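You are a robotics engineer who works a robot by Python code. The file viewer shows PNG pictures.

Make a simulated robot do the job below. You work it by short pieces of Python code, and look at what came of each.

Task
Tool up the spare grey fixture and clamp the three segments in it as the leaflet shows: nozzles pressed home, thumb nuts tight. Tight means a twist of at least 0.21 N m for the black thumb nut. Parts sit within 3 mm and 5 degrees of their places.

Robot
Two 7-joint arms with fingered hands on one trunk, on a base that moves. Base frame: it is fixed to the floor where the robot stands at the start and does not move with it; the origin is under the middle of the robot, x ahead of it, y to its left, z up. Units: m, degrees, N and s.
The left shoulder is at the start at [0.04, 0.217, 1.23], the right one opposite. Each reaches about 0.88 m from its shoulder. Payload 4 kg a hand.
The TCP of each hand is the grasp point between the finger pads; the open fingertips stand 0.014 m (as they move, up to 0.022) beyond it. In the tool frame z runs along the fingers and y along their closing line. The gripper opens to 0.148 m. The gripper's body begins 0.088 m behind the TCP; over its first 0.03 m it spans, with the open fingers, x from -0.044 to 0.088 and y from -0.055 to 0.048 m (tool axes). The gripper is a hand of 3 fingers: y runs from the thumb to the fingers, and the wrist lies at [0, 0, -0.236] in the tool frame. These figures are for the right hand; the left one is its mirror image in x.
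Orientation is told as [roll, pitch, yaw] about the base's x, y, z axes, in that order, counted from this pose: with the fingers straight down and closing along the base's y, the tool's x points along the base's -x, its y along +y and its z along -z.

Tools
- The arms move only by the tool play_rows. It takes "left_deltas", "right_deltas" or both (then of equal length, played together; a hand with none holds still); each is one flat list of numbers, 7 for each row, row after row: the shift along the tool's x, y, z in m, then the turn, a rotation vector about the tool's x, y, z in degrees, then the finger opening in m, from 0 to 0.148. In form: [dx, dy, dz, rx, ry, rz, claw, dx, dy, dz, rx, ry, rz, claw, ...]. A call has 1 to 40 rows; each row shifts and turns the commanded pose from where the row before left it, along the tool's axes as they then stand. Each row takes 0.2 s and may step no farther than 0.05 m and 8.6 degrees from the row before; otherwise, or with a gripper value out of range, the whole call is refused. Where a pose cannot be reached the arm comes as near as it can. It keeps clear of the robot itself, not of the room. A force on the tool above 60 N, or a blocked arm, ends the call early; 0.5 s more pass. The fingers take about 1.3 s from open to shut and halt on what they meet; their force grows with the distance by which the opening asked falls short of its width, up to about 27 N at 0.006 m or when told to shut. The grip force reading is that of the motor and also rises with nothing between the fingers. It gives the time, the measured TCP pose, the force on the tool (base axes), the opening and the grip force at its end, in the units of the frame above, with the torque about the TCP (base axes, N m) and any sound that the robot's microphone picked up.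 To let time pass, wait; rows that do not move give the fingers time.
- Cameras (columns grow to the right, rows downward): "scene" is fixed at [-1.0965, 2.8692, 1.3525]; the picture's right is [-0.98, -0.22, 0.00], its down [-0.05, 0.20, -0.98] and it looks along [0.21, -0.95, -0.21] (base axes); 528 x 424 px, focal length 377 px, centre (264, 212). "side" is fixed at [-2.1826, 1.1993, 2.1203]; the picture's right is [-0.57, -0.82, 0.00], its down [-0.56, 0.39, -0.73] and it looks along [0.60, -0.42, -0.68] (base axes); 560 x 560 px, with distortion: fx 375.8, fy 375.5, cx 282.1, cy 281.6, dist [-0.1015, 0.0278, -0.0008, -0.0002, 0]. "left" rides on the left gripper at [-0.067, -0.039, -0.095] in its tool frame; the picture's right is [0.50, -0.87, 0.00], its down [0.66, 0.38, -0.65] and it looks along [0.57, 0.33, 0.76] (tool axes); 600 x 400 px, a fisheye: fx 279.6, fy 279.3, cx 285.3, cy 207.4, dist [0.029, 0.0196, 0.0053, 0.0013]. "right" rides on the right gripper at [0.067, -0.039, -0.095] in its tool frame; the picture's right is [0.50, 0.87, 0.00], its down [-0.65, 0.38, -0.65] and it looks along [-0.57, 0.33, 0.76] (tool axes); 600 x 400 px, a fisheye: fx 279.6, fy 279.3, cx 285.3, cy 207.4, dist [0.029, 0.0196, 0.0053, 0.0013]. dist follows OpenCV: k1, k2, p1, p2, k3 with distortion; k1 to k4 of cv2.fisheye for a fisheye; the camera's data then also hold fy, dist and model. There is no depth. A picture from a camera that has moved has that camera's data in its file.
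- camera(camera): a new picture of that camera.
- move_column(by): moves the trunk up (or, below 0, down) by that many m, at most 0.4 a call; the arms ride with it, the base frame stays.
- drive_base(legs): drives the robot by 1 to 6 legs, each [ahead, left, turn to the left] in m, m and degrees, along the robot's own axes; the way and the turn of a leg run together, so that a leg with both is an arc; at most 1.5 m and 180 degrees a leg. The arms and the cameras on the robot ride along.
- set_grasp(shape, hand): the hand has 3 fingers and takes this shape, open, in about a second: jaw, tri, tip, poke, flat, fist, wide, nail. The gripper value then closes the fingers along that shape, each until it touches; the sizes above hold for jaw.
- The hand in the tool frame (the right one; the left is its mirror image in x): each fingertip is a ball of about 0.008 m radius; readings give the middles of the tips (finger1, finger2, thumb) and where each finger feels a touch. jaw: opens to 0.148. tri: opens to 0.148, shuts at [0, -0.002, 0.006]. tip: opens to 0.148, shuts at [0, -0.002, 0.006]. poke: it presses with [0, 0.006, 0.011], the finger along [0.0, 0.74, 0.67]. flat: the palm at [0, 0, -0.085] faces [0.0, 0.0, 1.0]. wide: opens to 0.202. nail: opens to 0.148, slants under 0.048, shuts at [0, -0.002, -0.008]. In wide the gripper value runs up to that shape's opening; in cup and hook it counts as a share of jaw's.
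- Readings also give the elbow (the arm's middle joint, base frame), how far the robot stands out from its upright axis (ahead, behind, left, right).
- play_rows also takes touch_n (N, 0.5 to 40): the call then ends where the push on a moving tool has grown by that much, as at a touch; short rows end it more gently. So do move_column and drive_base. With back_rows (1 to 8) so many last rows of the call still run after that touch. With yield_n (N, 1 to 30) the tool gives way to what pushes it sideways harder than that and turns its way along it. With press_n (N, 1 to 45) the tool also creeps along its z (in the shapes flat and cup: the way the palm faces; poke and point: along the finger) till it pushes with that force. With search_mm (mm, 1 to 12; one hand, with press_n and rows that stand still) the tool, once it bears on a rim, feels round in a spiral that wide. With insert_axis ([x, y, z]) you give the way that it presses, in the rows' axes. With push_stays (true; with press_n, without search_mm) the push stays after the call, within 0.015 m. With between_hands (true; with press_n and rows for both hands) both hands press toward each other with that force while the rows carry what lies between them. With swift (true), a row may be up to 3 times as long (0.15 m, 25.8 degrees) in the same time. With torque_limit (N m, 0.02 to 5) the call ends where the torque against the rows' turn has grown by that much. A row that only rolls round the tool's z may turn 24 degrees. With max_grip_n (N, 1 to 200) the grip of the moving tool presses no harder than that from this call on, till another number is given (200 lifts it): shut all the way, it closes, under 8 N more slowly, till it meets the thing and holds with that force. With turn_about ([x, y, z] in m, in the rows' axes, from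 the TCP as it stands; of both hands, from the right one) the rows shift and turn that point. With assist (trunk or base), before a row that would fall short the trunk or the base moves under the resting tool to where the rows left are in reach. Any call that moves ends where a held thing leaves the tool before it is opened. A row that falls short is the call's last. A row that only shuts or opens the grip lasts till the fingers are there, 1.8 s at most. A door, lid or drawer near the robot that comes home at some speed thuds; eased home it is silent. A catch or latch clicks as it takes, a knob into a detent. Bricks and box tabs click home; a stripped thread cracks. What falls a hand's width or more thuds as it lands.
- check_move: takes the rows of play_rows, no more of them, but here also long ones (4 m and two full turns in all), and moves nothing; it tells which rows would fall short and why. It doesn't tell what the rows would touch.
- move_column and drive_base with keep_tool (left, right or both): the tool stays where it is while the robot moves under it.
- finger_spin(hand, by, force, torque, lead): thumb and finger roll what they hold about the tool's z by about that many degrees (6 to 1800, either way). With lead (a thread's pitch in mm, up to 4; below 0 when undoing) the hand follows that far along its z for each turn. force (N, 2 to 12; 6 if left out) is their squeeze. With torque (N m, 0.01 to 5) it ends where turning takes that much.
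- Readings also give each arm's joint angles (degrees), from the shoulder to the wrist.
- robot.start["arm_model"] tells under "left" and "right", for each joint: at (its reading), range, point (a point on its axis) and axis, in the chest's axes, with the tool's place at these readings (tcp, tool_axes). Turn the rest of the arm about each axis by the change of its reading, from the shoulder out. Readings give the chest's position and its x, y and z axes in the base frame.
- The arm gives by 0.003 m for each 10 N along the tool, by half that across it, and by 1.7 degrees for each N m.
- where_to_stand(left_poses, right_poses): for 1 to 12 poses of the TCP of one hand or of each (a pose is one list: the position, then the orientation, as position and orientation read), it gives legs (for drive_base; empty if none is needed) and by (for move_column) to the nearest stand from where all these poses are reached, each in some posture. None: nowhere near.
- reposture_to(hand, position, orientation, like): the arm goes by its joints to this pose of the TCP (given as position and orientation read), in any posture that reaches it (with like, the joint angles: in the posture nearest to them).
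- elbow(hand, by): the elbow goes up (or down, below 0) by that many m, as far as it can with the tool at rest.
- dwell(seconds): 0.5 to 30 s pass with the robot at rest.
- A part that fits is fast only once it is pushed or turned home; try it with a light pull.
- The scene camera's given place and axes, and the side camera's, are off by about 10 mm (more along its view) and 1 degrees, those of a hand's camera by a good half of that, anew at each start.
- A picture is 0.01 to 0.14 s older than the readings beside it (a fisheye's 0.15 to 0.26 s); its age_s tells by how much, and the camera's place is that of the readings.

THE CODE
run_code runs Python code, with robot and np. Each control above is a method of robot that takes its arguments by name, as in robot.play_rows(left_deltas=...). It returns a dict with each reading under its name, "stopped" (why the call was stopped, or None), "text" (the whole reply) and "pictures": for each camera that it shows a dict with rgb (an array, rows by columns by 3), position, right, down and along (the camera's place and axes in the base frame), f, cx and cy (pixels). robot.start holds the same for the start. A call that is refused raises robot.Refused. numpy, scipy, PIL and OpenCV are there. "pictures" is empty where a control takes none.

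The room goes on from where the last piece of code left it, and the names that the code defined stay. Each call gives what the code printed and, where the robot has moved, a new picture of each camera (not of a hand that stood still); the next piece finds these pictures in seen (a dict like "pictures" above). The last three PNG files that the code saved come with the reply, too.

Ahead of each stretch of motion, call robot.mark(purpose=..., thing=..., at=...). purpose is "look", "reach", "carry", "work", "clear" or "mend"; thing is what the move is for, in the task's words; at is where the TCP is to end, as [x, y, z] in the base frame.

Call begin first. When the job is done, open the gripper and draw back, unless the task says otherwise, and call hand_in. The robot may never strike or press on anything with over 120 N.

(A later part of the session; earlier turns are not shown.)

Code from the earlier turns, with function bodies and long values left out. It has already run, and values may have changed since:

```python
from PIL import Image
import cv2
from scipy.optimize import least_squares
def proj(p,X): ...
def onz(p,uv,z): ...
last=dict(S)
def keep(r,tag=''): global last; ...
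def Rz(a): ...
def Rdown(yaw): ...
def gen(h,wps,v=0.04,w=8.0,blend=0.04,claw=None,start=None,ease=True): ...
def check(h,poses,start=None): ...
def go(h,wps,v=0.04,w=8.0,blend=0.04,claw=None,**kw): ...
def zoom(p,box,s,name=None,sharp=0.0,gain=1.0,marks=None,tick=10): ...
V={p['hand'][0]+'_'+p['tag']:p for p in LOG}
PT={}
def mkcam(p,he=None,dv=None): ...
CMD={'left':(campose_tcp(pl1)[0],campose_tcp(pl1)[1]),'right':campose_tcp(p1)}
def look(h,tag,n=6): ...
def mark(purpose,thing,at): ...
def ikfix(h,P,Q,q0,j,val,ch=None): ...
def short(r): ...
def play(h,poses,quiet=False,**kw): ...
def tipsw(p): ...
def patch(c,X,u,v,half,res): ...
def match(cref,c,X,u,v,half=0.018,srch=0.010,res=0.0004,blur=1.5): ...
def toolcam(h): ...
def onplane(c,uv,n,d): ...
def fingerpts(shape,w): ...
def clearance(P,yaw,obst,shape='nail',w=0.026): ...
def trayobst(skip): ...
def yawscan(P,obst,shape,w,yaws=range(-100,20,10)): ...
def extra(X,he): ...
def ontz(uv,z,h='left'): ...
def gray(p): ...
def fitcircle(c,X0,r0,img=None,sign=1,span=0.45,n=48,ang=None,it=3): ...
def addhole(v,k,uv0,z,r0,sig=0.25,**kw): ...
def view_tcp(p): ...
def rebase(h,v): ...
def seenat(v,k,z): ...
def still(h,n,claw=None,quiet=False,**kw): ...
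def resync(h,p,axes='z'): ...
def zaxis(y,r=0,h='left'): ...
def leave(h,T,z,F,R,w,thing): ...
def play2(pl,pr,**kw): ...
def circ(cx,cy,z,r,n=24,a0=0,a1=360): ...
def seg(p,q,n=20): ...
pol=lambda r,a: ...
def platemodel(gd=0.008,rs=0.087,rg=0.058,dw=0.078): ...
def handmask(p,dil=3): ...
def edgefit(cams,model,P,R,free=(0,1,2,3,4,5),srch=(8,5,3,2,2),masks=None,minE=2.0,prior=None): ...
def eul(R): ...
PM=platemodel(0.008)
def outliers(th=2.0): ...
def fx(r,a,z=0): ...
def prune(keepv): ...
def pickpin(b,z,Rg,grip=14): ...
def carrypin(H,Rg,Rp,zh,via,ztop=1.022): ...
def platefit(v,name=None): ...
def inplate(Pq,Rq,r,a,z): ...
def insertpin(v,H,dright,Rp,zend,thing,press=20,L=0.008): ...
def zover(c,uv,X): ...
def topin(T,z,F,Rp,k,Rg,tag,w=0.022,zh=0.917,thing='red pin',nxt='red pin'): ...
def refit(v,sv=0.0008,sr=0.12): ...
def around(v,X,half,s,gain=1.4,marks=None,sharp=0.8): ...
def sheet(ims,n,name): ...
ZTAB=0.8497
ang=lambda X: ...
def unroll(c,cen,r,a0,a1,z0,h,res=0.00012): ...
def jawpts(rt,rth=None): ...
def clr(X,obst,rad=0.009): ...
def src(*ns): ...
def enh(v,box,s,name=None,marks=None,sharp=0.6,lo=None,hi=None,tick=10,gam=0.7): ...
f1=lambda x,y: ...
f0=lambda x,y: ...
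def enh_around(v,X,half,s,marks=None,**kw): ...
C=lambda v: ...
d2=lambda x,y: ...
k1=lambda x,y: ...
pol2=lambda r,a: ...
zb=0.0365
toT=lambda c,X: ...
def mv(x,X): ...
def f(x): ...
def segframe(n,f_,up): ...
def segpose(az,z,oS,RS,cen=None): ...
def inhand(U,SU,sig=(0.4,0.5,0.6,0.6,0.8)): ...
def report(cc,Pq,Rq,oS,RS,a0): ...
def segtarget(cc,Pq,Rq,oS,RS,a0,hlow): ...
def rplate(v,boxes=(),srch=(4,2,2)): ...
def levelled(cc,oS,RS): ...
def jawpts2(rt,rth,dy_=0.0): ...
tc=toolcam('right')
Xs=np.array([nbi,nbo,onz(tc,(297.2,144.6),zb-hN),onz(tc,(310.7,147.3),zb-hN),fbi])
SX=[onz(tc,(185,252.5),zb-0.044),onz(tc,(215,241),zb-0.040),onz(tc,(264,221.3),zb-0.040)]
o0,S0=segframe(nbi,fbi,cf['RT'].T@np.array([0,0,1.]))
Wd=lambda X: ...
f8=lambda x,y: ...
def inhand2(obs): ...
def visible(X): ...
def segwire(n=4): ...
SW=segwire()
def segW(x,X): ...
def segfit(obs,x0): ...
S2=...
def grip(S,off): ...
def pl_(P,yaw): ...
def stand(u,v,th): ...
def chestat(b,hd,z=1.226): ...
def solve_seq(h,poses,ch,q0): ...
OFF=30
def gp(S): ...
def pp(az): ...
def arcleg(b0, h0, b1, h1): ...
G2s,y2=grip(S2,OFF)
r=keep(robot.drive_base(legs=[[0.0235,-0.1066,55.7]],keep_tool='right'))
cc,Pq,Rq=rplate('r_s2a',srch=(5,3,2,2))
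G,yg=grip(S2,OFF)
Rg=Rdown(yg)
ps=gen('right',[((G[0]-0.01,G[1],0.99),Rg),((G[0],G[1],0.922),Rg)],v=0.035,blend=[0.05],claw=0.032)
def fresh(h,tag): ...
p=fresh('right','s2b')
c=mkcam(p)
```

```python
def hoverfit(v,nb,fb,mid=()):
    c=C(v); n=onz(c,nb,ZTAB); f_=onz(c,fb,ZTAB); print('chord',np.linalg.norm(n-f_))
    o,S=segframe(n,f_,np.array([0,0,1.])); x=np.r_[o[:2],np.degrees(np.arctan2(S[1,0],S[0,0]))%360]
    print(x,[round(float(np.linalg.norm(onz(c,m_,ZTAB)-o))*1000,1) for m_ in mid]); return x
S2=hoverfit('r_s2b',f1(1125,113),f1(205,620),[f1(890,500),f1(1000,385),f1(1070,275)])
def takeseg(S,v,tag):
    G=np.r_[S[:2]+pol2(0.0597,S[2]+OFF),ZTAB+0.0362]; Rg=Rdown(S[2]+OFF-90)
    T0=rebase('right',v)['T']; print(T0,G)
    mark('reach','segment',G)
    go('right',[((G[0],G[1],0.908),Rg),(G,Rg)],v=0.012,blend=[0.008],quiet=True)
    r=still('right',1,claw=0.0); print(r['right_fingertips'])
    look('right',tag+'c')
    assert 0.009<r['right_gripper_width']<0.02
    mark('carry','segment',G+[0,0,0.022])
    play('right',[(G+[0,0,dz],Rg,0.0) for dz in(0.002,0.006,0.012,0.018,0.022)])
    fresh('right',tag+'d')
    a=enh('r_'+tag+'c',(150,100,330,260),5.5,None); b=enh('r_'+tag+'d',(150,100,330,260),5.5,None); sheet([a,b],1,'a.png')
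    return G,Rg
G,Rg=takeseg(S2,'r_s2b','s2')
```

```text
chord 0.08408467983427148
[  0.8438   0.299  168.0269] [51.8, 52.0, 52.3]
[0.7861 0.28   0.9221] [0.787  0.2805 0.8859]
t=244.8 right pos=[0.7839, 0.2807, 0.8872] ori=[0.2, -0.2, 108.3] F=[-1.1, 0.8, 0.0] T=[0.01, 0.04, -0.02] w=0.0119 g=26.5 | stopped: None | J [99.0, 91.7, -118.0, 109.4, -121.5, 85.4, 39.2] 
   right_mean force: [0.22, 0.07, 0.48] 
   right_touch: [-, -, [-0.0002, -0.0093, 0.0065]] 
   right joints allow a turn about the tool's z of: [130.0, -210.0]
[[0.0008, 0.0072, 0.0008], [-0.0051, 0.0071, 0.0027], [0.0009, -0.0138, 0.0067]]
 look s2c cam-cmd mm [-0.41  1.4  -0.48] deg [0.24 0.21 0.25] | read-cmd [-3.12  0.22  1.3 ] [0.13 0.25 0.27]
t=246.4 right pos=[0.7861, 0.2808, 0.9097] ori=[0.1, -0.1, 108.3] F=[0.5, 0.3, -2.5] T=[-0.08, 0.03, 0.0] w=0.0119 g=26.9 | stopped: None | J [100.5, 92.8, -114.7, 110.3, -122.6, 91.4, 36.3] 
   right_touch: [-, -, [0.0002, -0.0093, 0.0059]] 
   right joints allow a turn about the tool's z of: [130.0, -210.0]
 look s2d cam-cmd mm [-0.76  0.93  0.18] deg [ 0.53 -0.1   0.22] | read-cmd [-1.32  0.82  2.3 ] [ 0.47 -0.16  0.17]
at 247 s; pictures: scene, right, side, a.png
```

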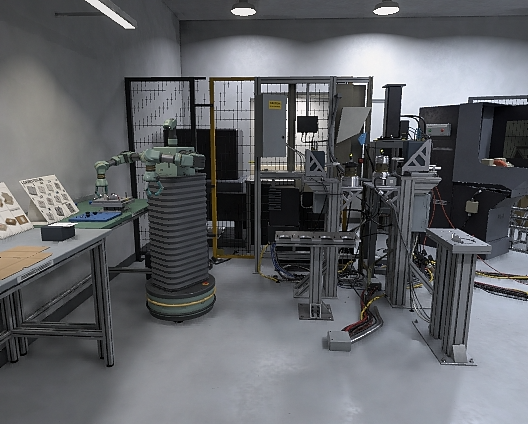

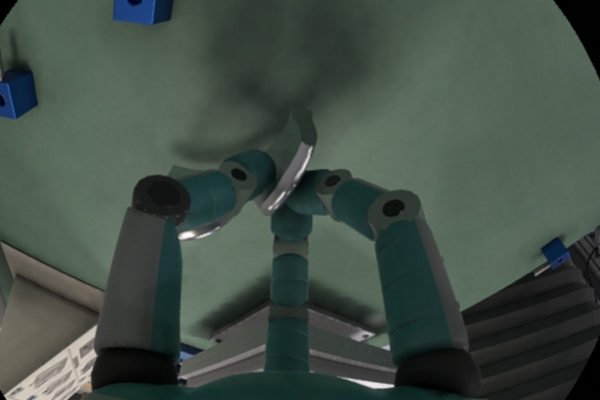

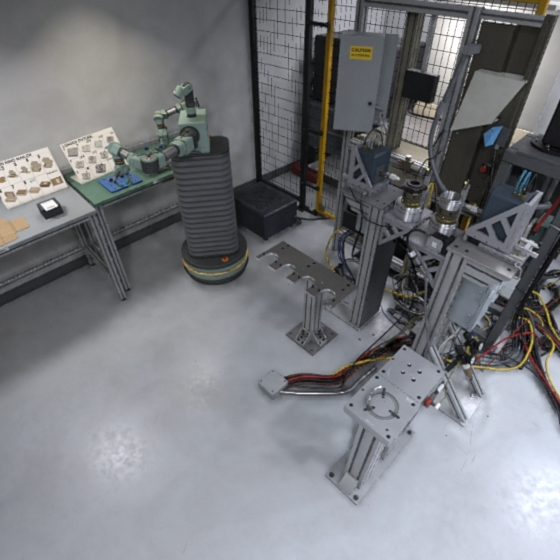

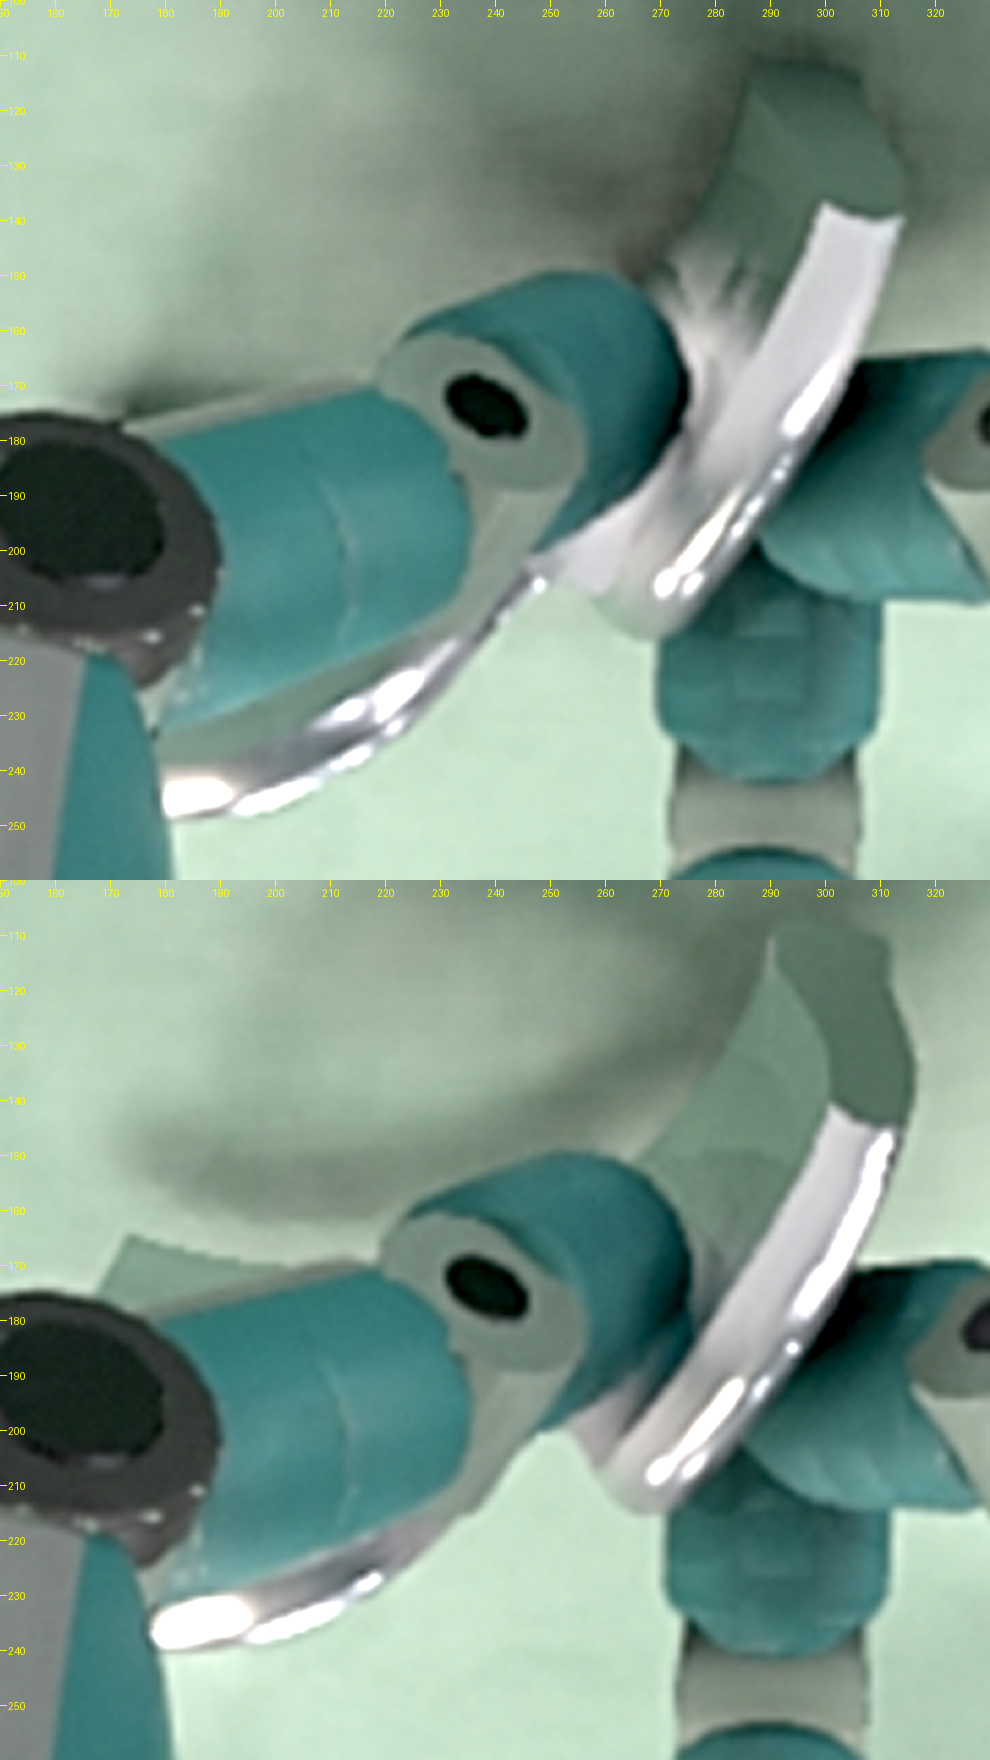

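```python
r=keep(robot.dwell(seconds=1.0)); print([l for l in r['text'].split('\n') if l.startswith('right')])
look('right','s2e')
d=np.abs(V['r_s2d']['f32']-V['r_s2e']['f32']).mean(2); Image.fromarray(np.clip(d[60:300,120:440]*6,0,255).astype(np.uint8)).resize((960,720)).save('b.png')
a=enh('r_s2c',(272,100,327,160),12,None,lo=20,hi=130); b=enh('r_s2e',(272,100,327,160),12,None,lo=20,hi=130)
c=enh('r_s2c',(155,150,210,190),12,None,lo=40,hi=150); d=enh('r_s2e',(155,150,210,190),12,None,lo=40,hi=150)
W=Image.new('RGB',(1320,1200)); W.paste(a,(0,0)); W.paste(b,(660,0)); W.paste(c,(0,720)); W.paste(d,(660,720)); W.save('a.png')
```

```text
['right_position: [0.7858, 0.2814, 0.9101]', 'right_orientation: [-0.3, -0.4, 108.2]', 'right_wrist_force: [0.4, -0.1, -2.5]', 'right_mean force: [0.11, -0.2, -3.24]', 'right_ft_torque: [-0.09, 0.05, 0.02]', 'right_gripper_width: 0.0118', 'right_gripper_force: 27.3', 'right_shape: jaw', 'right_fingertips: [[0.0026, 0.0069, 0.0016], [-0.0051, 0.0071, 0.0027], [0.0009, -0.0138, 0.0067]]', 'right_touch: [-, -, [0.0003, -0.0104, 0.0058]]', 'right_joint angles: [100.4, 93.0, -114.7, 110.7, -122.7, 90.8, 36.8]', 'right_elbow: [0.7164, 0.0149, 1.2139]']
 look s2e cam-cmd mm [-0.64  1.05  0.08] deg [ 0.54 -0.11  0.2 ] | read-cmd [-1.22  0.92  2.2 ] [ 0.47 -0.16  0.17]
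at 248 s; pictures: scene, side, b.png, a.png
```

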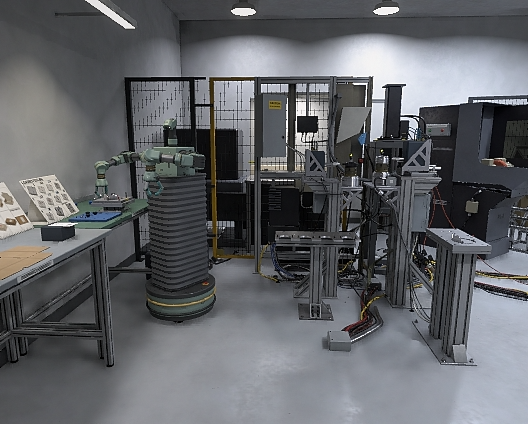

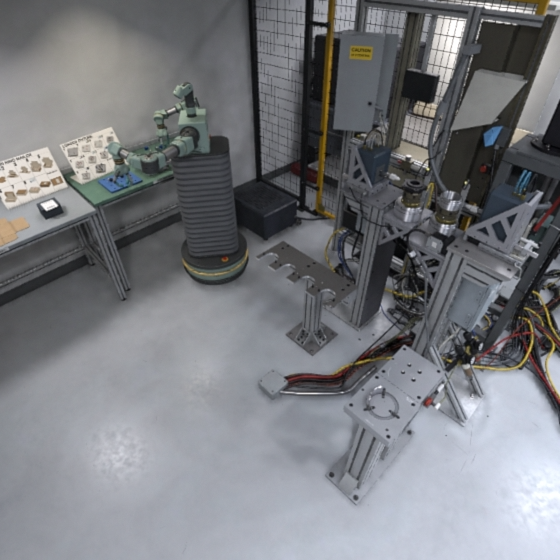

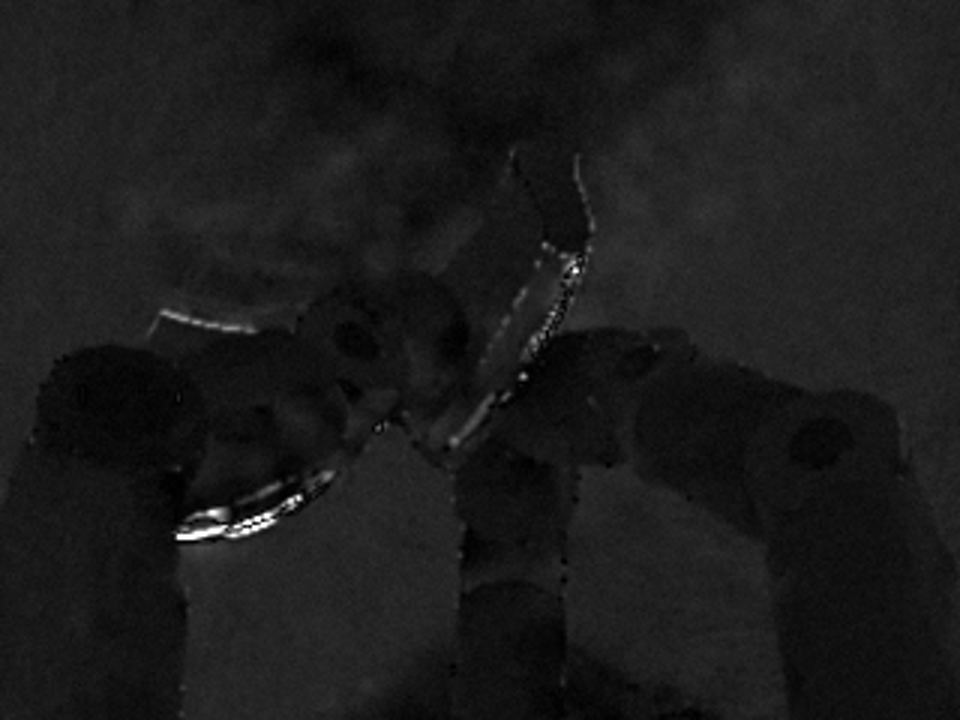

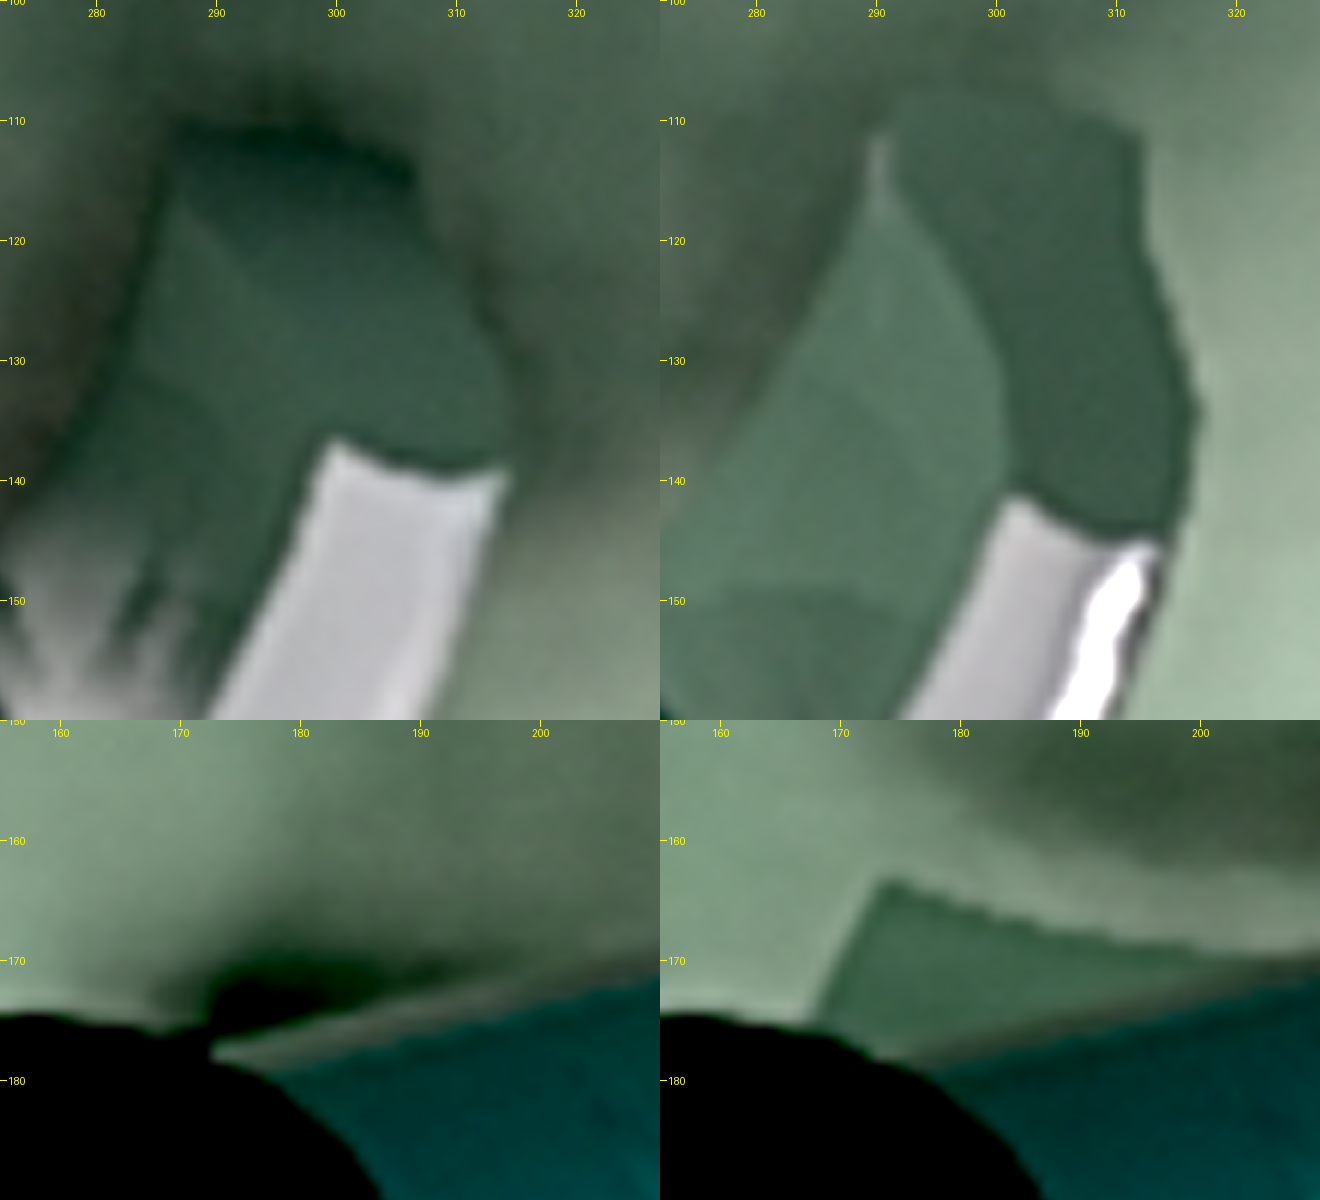

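```python
def faredge(v,xs=(180,186,192)):
    s=V[v]['f32'].mean(2); out=[]
    for x in xs:
        col=s[150:176,x-1:x+2].mean(1); g=np.diff(cv2.GaussianBlur(col[:,None],(1,5),0.8)[:,0]); i=int(np.argmin(g[3:22]))+3
        out.append(150+i+0.5+0.5*(g[i-1]-g[i+1])/(g[i-1]-2*g[i]+g[i+1]))
    return np.round(out,2)
print(faredge('r_s2d'),faredge('r_s2e'))
for k in range(2):
    r=keep(robot.dwell(seconds=1.0)); look('right','s2f%d'%k); print(faredge('r_s2f%d'%k),r['right_mean force'],r['right_fingertips'])
```

```text
[166.29 167.6  168.61] [165.14 166.58 167.75]
 look s2f0 cam-cmd mm [-0.65  1.05  0.08] deg [ 0.54 -0.11  0.21] | read-cmd [-1.22  0.92  2.2 ] [ 0.47 -0.16  0.17]
[163.91 165.39 166.57] [-0.15, 0.42, -3.19] [[0.0015, 0.0075, 0.0022], [-0.0051, 0.0071, 0.0027], [0.0009, -0.0138, 0.0067]]
 look s2f1 cam-cmd mm [-0.64  1.06  0.09] deg [ 0.55 -0.11  0.2 ] | read-cmd [-1.22  0.92  2.2 ] [ 0.47 -0.16  0.17]
[162.38 164.01 165.36] [0.01, -0.04, -3.09] [[0.0012, 0.0071, 0.0016], [-0.0051, 0.0071, 0.0027], [0.0009, -0.0138, 0.0067]]
at 250 s; pictures: scene, side
```

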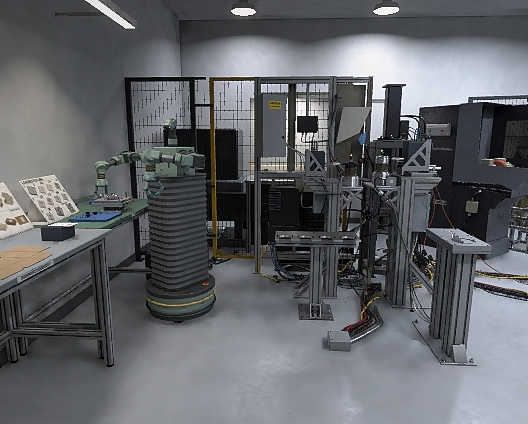

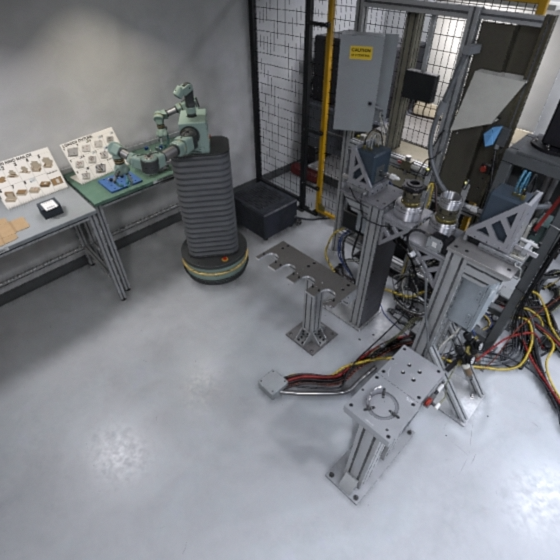

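```python
mark('mend','segment',G)
play('right',[(G+[0,0,dz],Rg,0.0) for dz in(0.018,0.013,0.009,0.005,0.002,-0.0005)])
r=still('right',1,claw=0.028)
CMD['right']=(G+[0,0,-0.0005],Rg)
fresh('right','s2g')
a=enh('r_s2c',(150,100,330,260),5.5,None); b=enh('r_s2g',(150,100,330,260),5.5,None); sheet([a,b],1,'a.png')
```

```text
t=251.5 right pos=[0.7858, 0.2814, 0.8878] ori=[-0.3, -0.5, 108.2] F=[0.3, -1.4, 0.7] T=[0.02, 0.01, -0.05] w=0.0120 g=26.9 | stopped: None | J [97.9, 92.0, -116.7, 109.6, -121.5, 84.9, 39.5] 
   right_touch: [-, -, [0.0, -0.0094, 0.0062]] 
   right joints allow a turn about the tool's z of: [130.0, -210.0]
t=253.2 right pos=[0.7859, 0.2812, 0.8877] ori=[-0.3, -0.5, 108.3] F=[0.7, 0.0, 0.0] T=[-0.01, 0.01, 0.03] w=0.0287 g=0.1 | stopped: None | J [97.9, 92.0, -116.6, 109.7, -121.6, 85.0, 39.4] 
   right_mean force: [-0.1, -0.35, 0.19] 
   right joints allow a turn about the tool's z of: [130.0, -210.0]
 look s2g cam-cmd mm [-0.59  0.45  1.36] deg [ 0.62 -0.1   0.25] | read-cmd [-1.12  0.72  2.3 ] [ 0.57 -0.13  0.27]
at 254 s; pictures: scene, right, side, a.png
```

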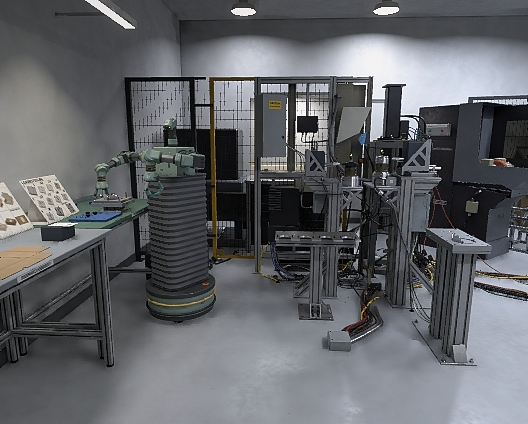

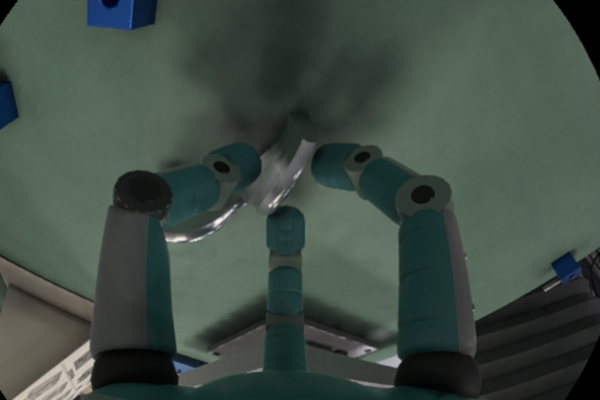

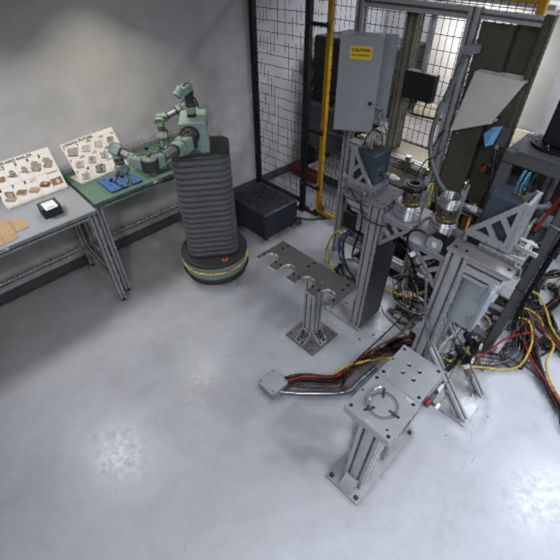

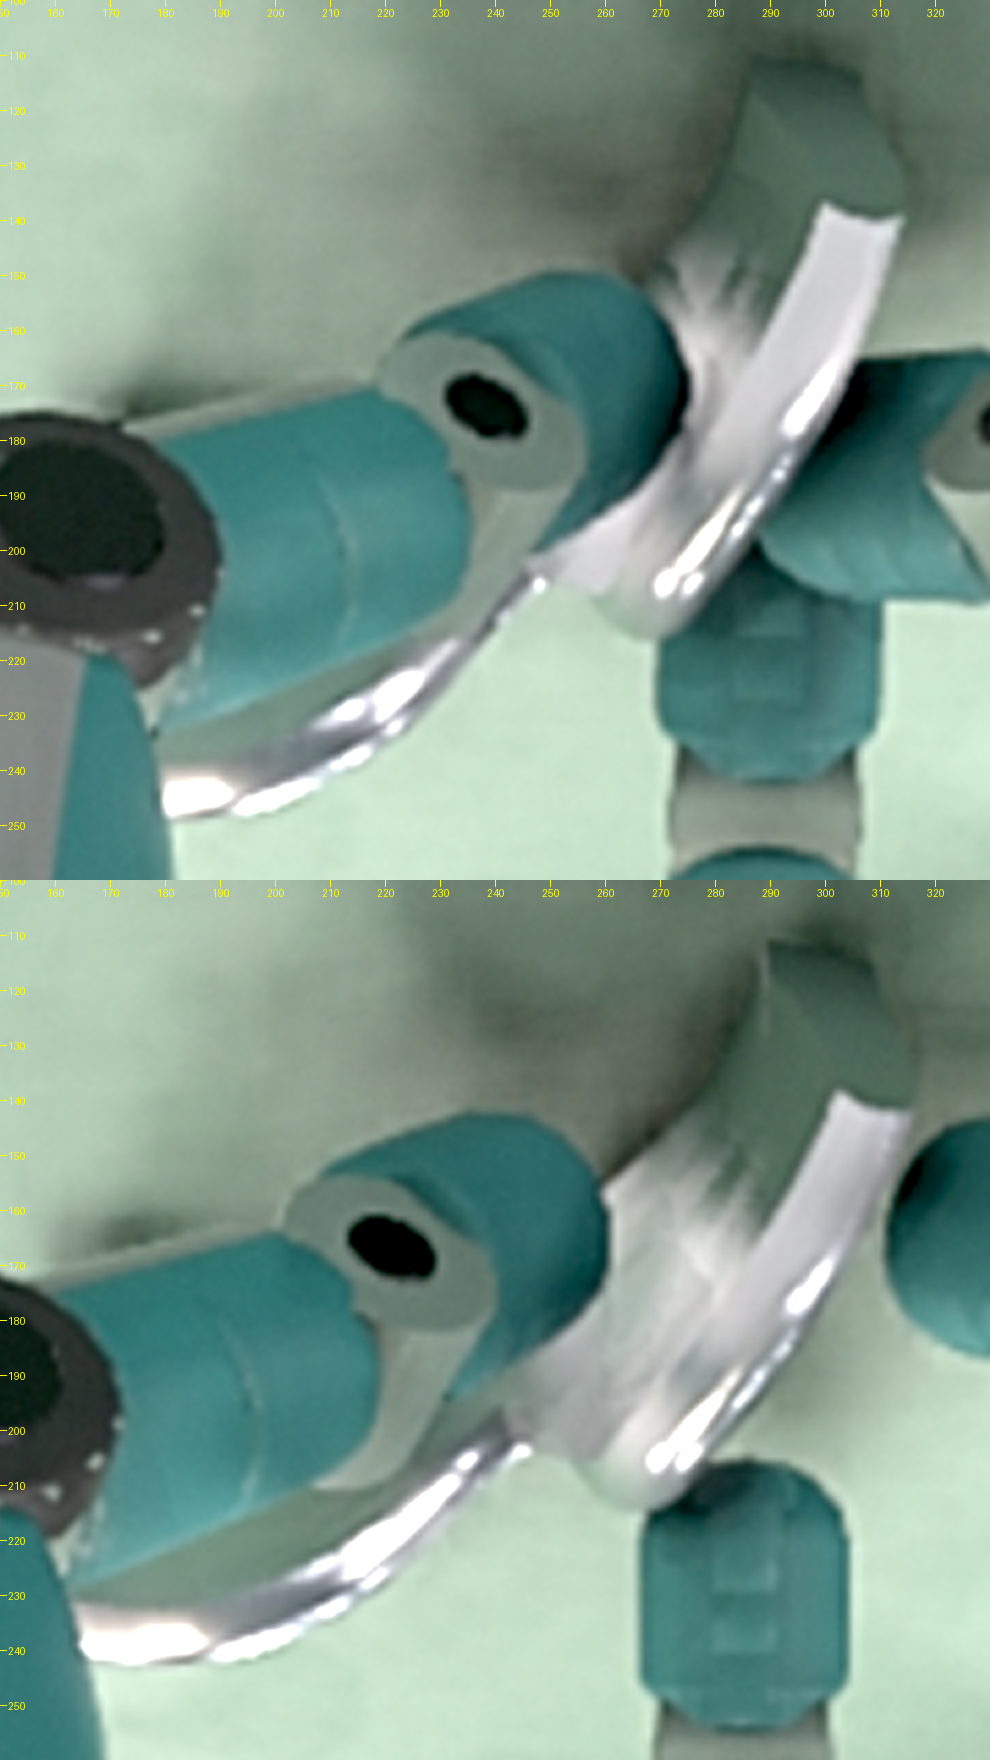

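```python
toS=lambda X:(np.array(X)-o0)@S0
MP=toS(Xs)   # nbi,nbo,nti,nto,fbi in the segment's frame
MS=toS(np.array([onz(tc,uv,zb-h_) for uv,h_ in(((181,252.8),0.044),((190,251.5),0.044),((200,247.5),0.043),((215,241),0.040),((228,229.5),0.033))]))
MN=toS(SX[2]); print(np.round(MP,4),[ (round(np.hypot(*x[:2]),4),round(np.degrees(np.arctan2(x[1],x[0])))) for x in MS])
def segres(cam,o,S,pts,sil,lobe):
    e=[(proj(cam,o+S@MP[i])-np.array(uv))/sg for i,(uv,sg) in pts.items()]
    cu=proj(cam,MS@S.T+o); out=[]
    for x,y in sil:
        i=np.clip(np.searchsorted(cu[:,0],x)-1,0,len(cu)-2); t=cu[i+1]-cu[i]; t/=np.linalg.norm(t); out.append((np.array([x,y])-cu[i])@[-t[1],t[0]]/0.6)
    if lobe is not None: out.append((proj(cam,o+S@MN)[1]-lobe)/0.7)
    return np.r_[np.concatenate(e),out]
def ontable(v,pts,sil,lobe,x0):
    c=C(v); s=least_squares(lambda x:np.r_[segres(c,np.array([x[0],x[1],ZTAB+x[3]]),Rz(x[2]),pts,sil,lobe),x[3]/0.0007],np.r_[x0,0],x_scale=[1e-3,1e-3,1,1e-3]); print(s.x,np.round(s.fun,1))
    return s.x[:3],c['RT'].T@(np.array([s.x[0],s.x[1],ZTAB+s.x[3]])-c['T']),c['RT'].T@Rz(s.x[2])
g5=lambda x,y:(150+x/5.5,100+(y%880)/5.5)
Sa,oa,_=ontable('r_s2c',{0:(g5(750,57),0.6),1:(g5(864,75),0.6),2:(g5(820,200),0.5),3:(g5(906,214),0.5)},[g5(200,817),g5(280,806),g5(360,770)],g5(655,640)[1],S2)
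Sb,ob_,_=ontable('r_s2g',{0:(g5(766,940),0.5),1:(g5(873,962),0.6),2:(g5(835,1090),0.5),3:(g5(912,1108),0.5)},[g5(150,1665),g5(280,1650),g5(360,1610)],g5(645,1508)[1],S2)
print(oa,ob_)
```

```text
[[ 0.0321  0.0418  0.    ]
 [ 0.0384  0.0504 -0.    ]
 [ 0.0343  0.0469  0.031 ]
 [ 0.0381  0.0515  0.031 ]
 [ 0.0321 -0.0418  0.    ]] [(np.float64(0.0659), -31), (np.float64(0.0644), -26), (np.float64(0.0624), -20), (np.float64(0.0619), -13), (np.float64(0.0623), -7)]
[  0.8445   0.2967 167.5152  -0.0003] [ 0.5 -0.   0.2 -1.   1.8  0.4 -1.9  0.3 -2.8  1.2  1.3 -0.3 -0.5]
[  0.846    0.2936 163.6372  -0.001 ] [-0.3  0.2  0.9  0.2  0.8 -0.4 -0.5 -0.3 -3.2  2.3  0.8  0.7 -1.5]
[ 0.0035 -0.0606  0.0366] [ 0.0069 -0.0603  0.038 ]
at 254 s; pictures: none, as the robot has not moved
```

```python
OFF=28; S2=Sb
G=np.r_[S2[:2]+pol2(0.0597,S2[2]+OFF),ZTAB+0.0355]; Rg=Rdown(S2[2]+OFF-90)
T0=rebase('right','r_s2g')['T']; print(T0,G)
mark('mend','segment',G)
go('right',[(G,Rg)],w=4,quiet=True)
r=still('right',1,claw=0.004); print(r['right_fingertips'])
look('right','s2h')
enh('r_s2h',(150,100,350,260),6,'a.png')
```

```text
[0.7865 0.2808 0.8864] [0.7875 0.2815 0.8852]
t=256.1 right pos=[0.787, 0.2818, 0.8867] ori=[-0.1, -0.3, 102.2] F=[-0.8, 0.8, 0.4] T=[-0.02, 0.05, 0.04] w=0.0158 g=27.3 | stopped: None | J [97.2, 91.4, -116.5, 109.0, -121.4, 84.8, 45.5] 
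   right_mean force: [-0.16, 0.07, 0.4] 
   right_touch: [-, [-0.0036, 0.004, 0.0041], [0.0007, -0.0095, 0.005]] 
   right joints allow a turn about the tool's z of: [120.0, -210.0]
[[0.005, 0.0074, 0.0025], [-0.0059, 0.0065, 0.0028], [0.0002, -0.0142, 0.0046]]
 look s2h cam-cmd mm [ 1.73  0.64 -0.58] deg [ 0.14 -0.14  0.57] | read-cmd [-0.52  0.26  1.5 ] [ 0.31 -0.04  0.56]
at 256 s; pictures: scene, right, side, a.png
```

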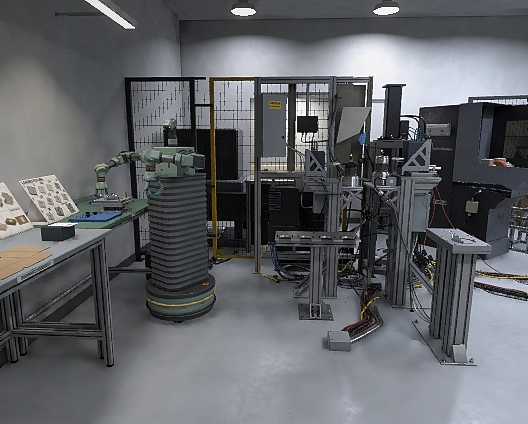

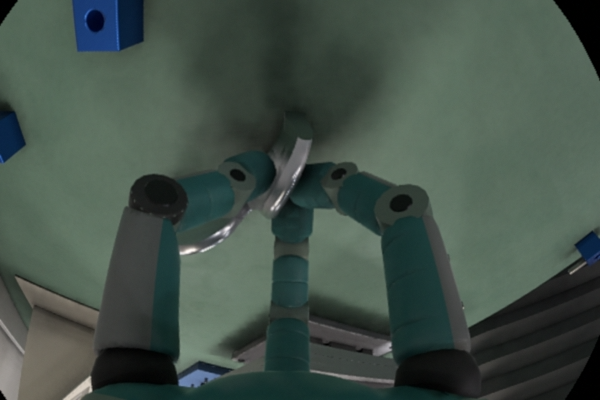

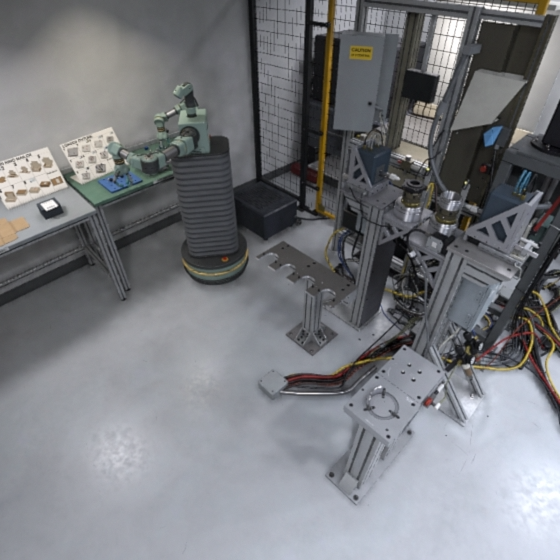

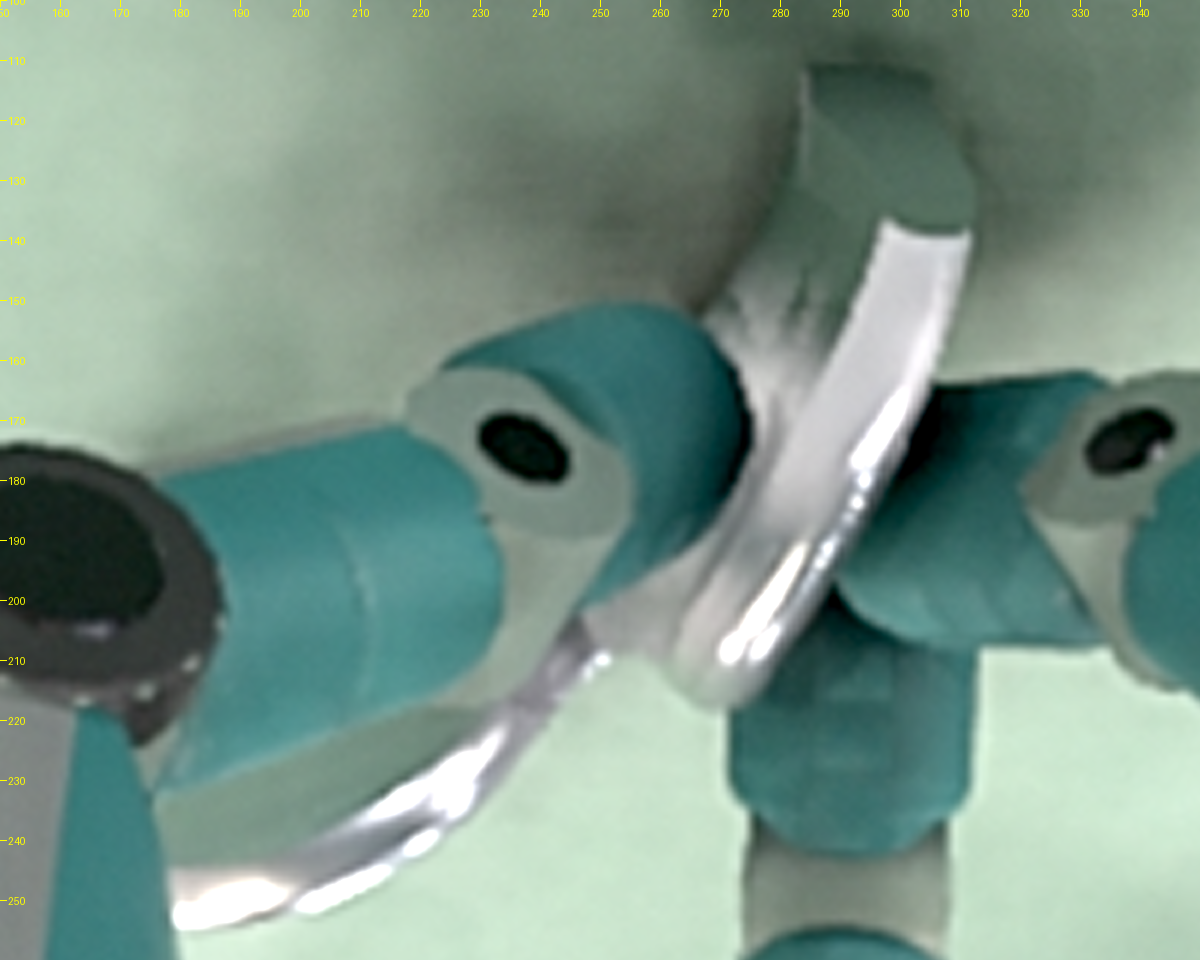

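```python
mark('carry','segment',G+[0,0,0.022])
play('right',[(G+[0,0,dz],Rg,0.004) for dz in(0.002,0.006,0.012,0.018,0.022)])
fresh('right','s2i'); r=keep(robot.dwell(seconds=0.7)); look('right','s2j'); print(r['right_fingertips'],r['right_mean force'])
d=np.abs(V['r_s2i']['f32']-V['r_s2j']['f32']).mean(2); Image.fromarray(np.clip(d[60:300,120:440]*6,0,255).astype(np.uint8)).resize((960,720)).save('b.png')
enh('r_s2j',(150,100,350,260),6,'a.png')
```

```text
t=257.6 right pos=[0.7871, 0.2827, 0.9082] ori=[-0.1, -0.2, 102.2] F=[-0.3, -0.3, -2.9] T=[-0.07, 0.04, -0.02] w=0.0146 g=26.8 | stopped: None | J [98.7, 92.6, -113.3, 110.2, -122.5, 90.8, 42.8] 
   right_touch: [-, [-0.0074, 0.0008, 0.005], [-0.0009, -0.0121, 0.0051]] 
   right joints allow a turn about the tool's z of: [130.0, -210.0]
 look s2i cam-cmd mm [-0.3   0.28  0.12] deg [ 0.2  -0.09  0.52] | read-cmd [-0.32  1.16  1.1 ] [0.2  0.04 0.56]
 look s2j cam-cmd mm [-0.32  0.27  0.02] deg [ 0.2  -0.08  0.52] | read-cmd [-0.42  1.16  1.  ] [0.2  0.04 0.56]
[[-0.0032, 0.0062, -0.0012], [-0.011, 0.0031, 0.0044], [0.0001, -0.0145, 0.0052]] [-0.3, -0.19, -3.24]
at 259 s; pictures: scene, right, side, b.png, a.png
```

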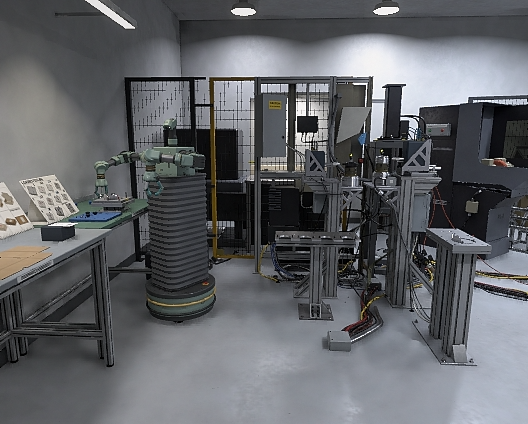

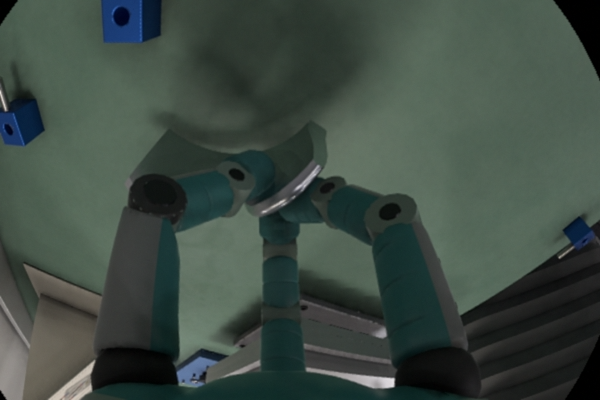

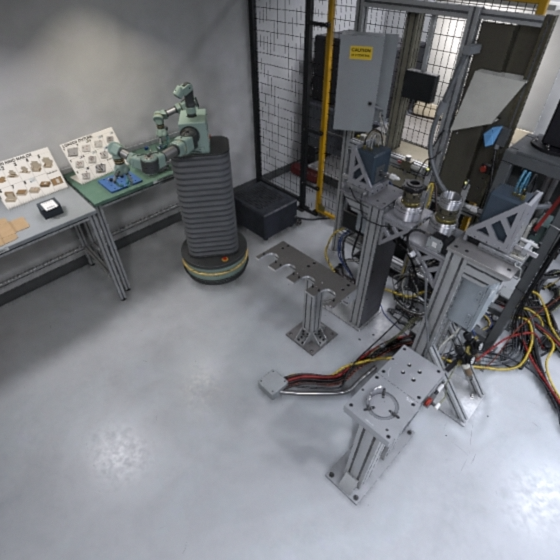

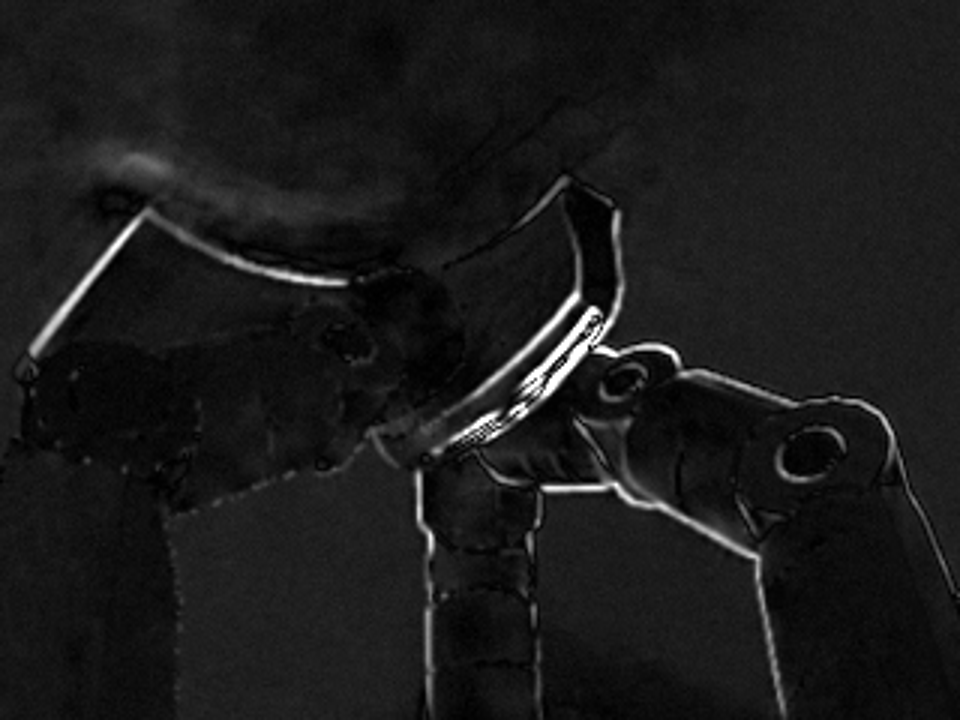

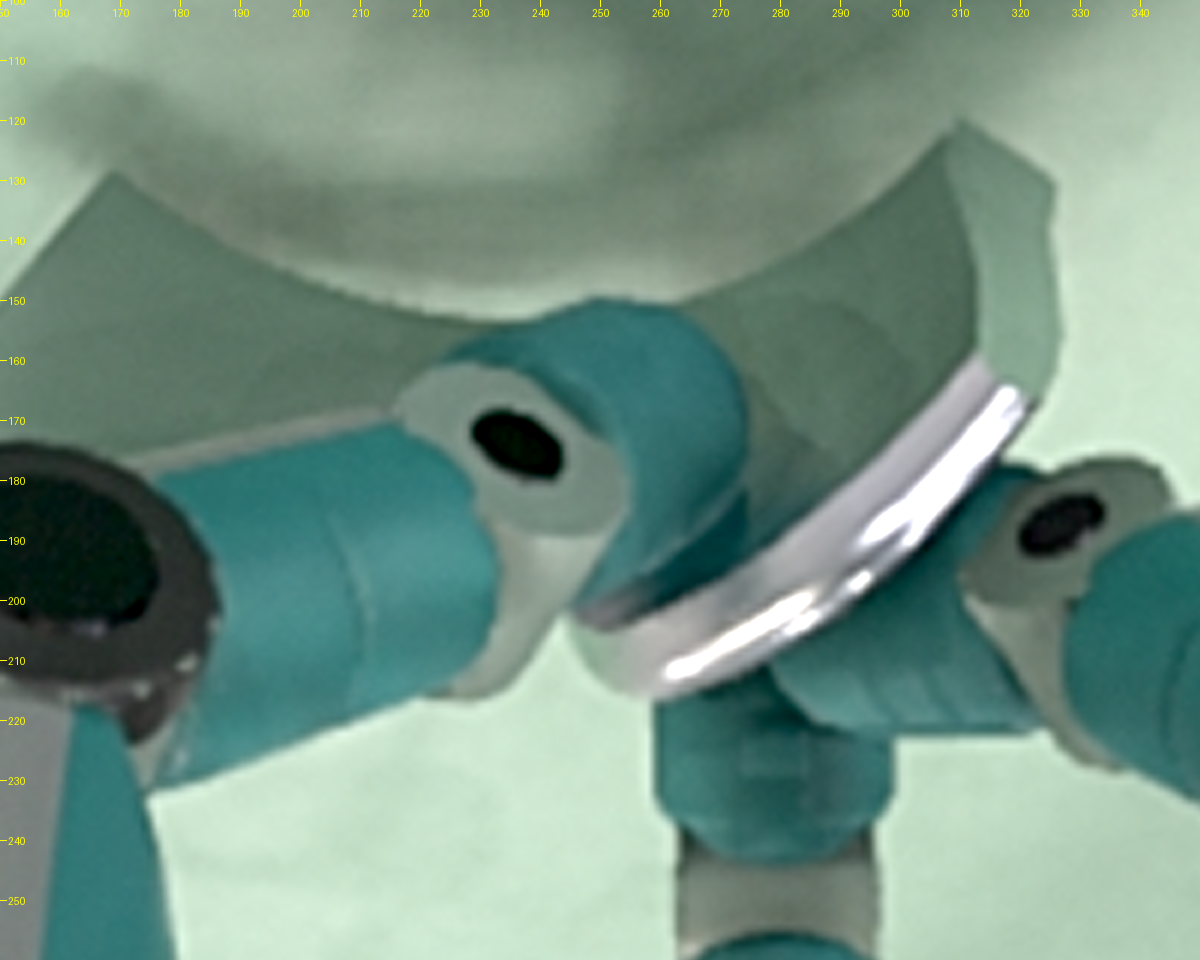

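```python
mark('mend','segment',G)
play('right',[(G+[0,0,dz],Rg,0.004) for dz in(0.017,0.011,0.006,0.002,0.0)])
r=still('right',1,claw=0.032); print(r['text'].split('\n')[-3:])
CMD['right']=(G,Rg)
fresh('right','s2k')
enh('r_s2k',(120,80,360,270),5.5,'a.png')
```

```text
t=260.2 right pos=[0.7873, 0.2826, 0.8881] ori=[-0.2, -0.3, 102.1] F=[-0.8, -0.8, 1.4] T=[0.05, -0.01, 0.0] w=0.0144 g=27.3 | stopped: None | J [96.2, 91.6, -115.1, 109.3, -121.5, 85.1, 45.5] 
   right_touch: [-, [-0.0079, 0.0019, 0.0042], [-0.0021, -0.0096, 0.0057]] 
   right joints allow a turn about the tool's z of: [120.0, -210.0]
t=261.8 right pos=[0.786, 0.2817, 0.8869] ori=[-0.2, -0.2, 102.1] F=[-0.4, -0.3, 0.5] T=[-0.03, 0.03, -0.03] w=0.0326 g=0.1 | stopped: None | J [96.0, 91.4, -115.3, 109.2, -121.5, 84.8, 45.7] 
   right_mean force: [-0.2, -0.45, 0.4] 
   right_touch: [[0.0212, 0.0071, 0.0072], -, -] 
   right joints allow a turn about the tool's z of: [120.0, -210.0]
['stands out: [0.53, 0.276, 0.591, 0.644]', 'chest position: [0.1731, 0.2314, 1.2239]', 'chest axes: [[0.4467, 0.8947, -0.0031], [-0.8947, 0.4467, 0.0006], [0.0019, 0.0025, 1.0]]']
 look s2k cam-cmd mm [ 0.19  2.4  -0.8 ] deg [ 0.25 -0.06  0.47] | read-cmd [-1.62  0.36  1.8 ] [ 0.24 -0.15  0.46]
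at 262 s; pictures: scene, right, side, a.png
```

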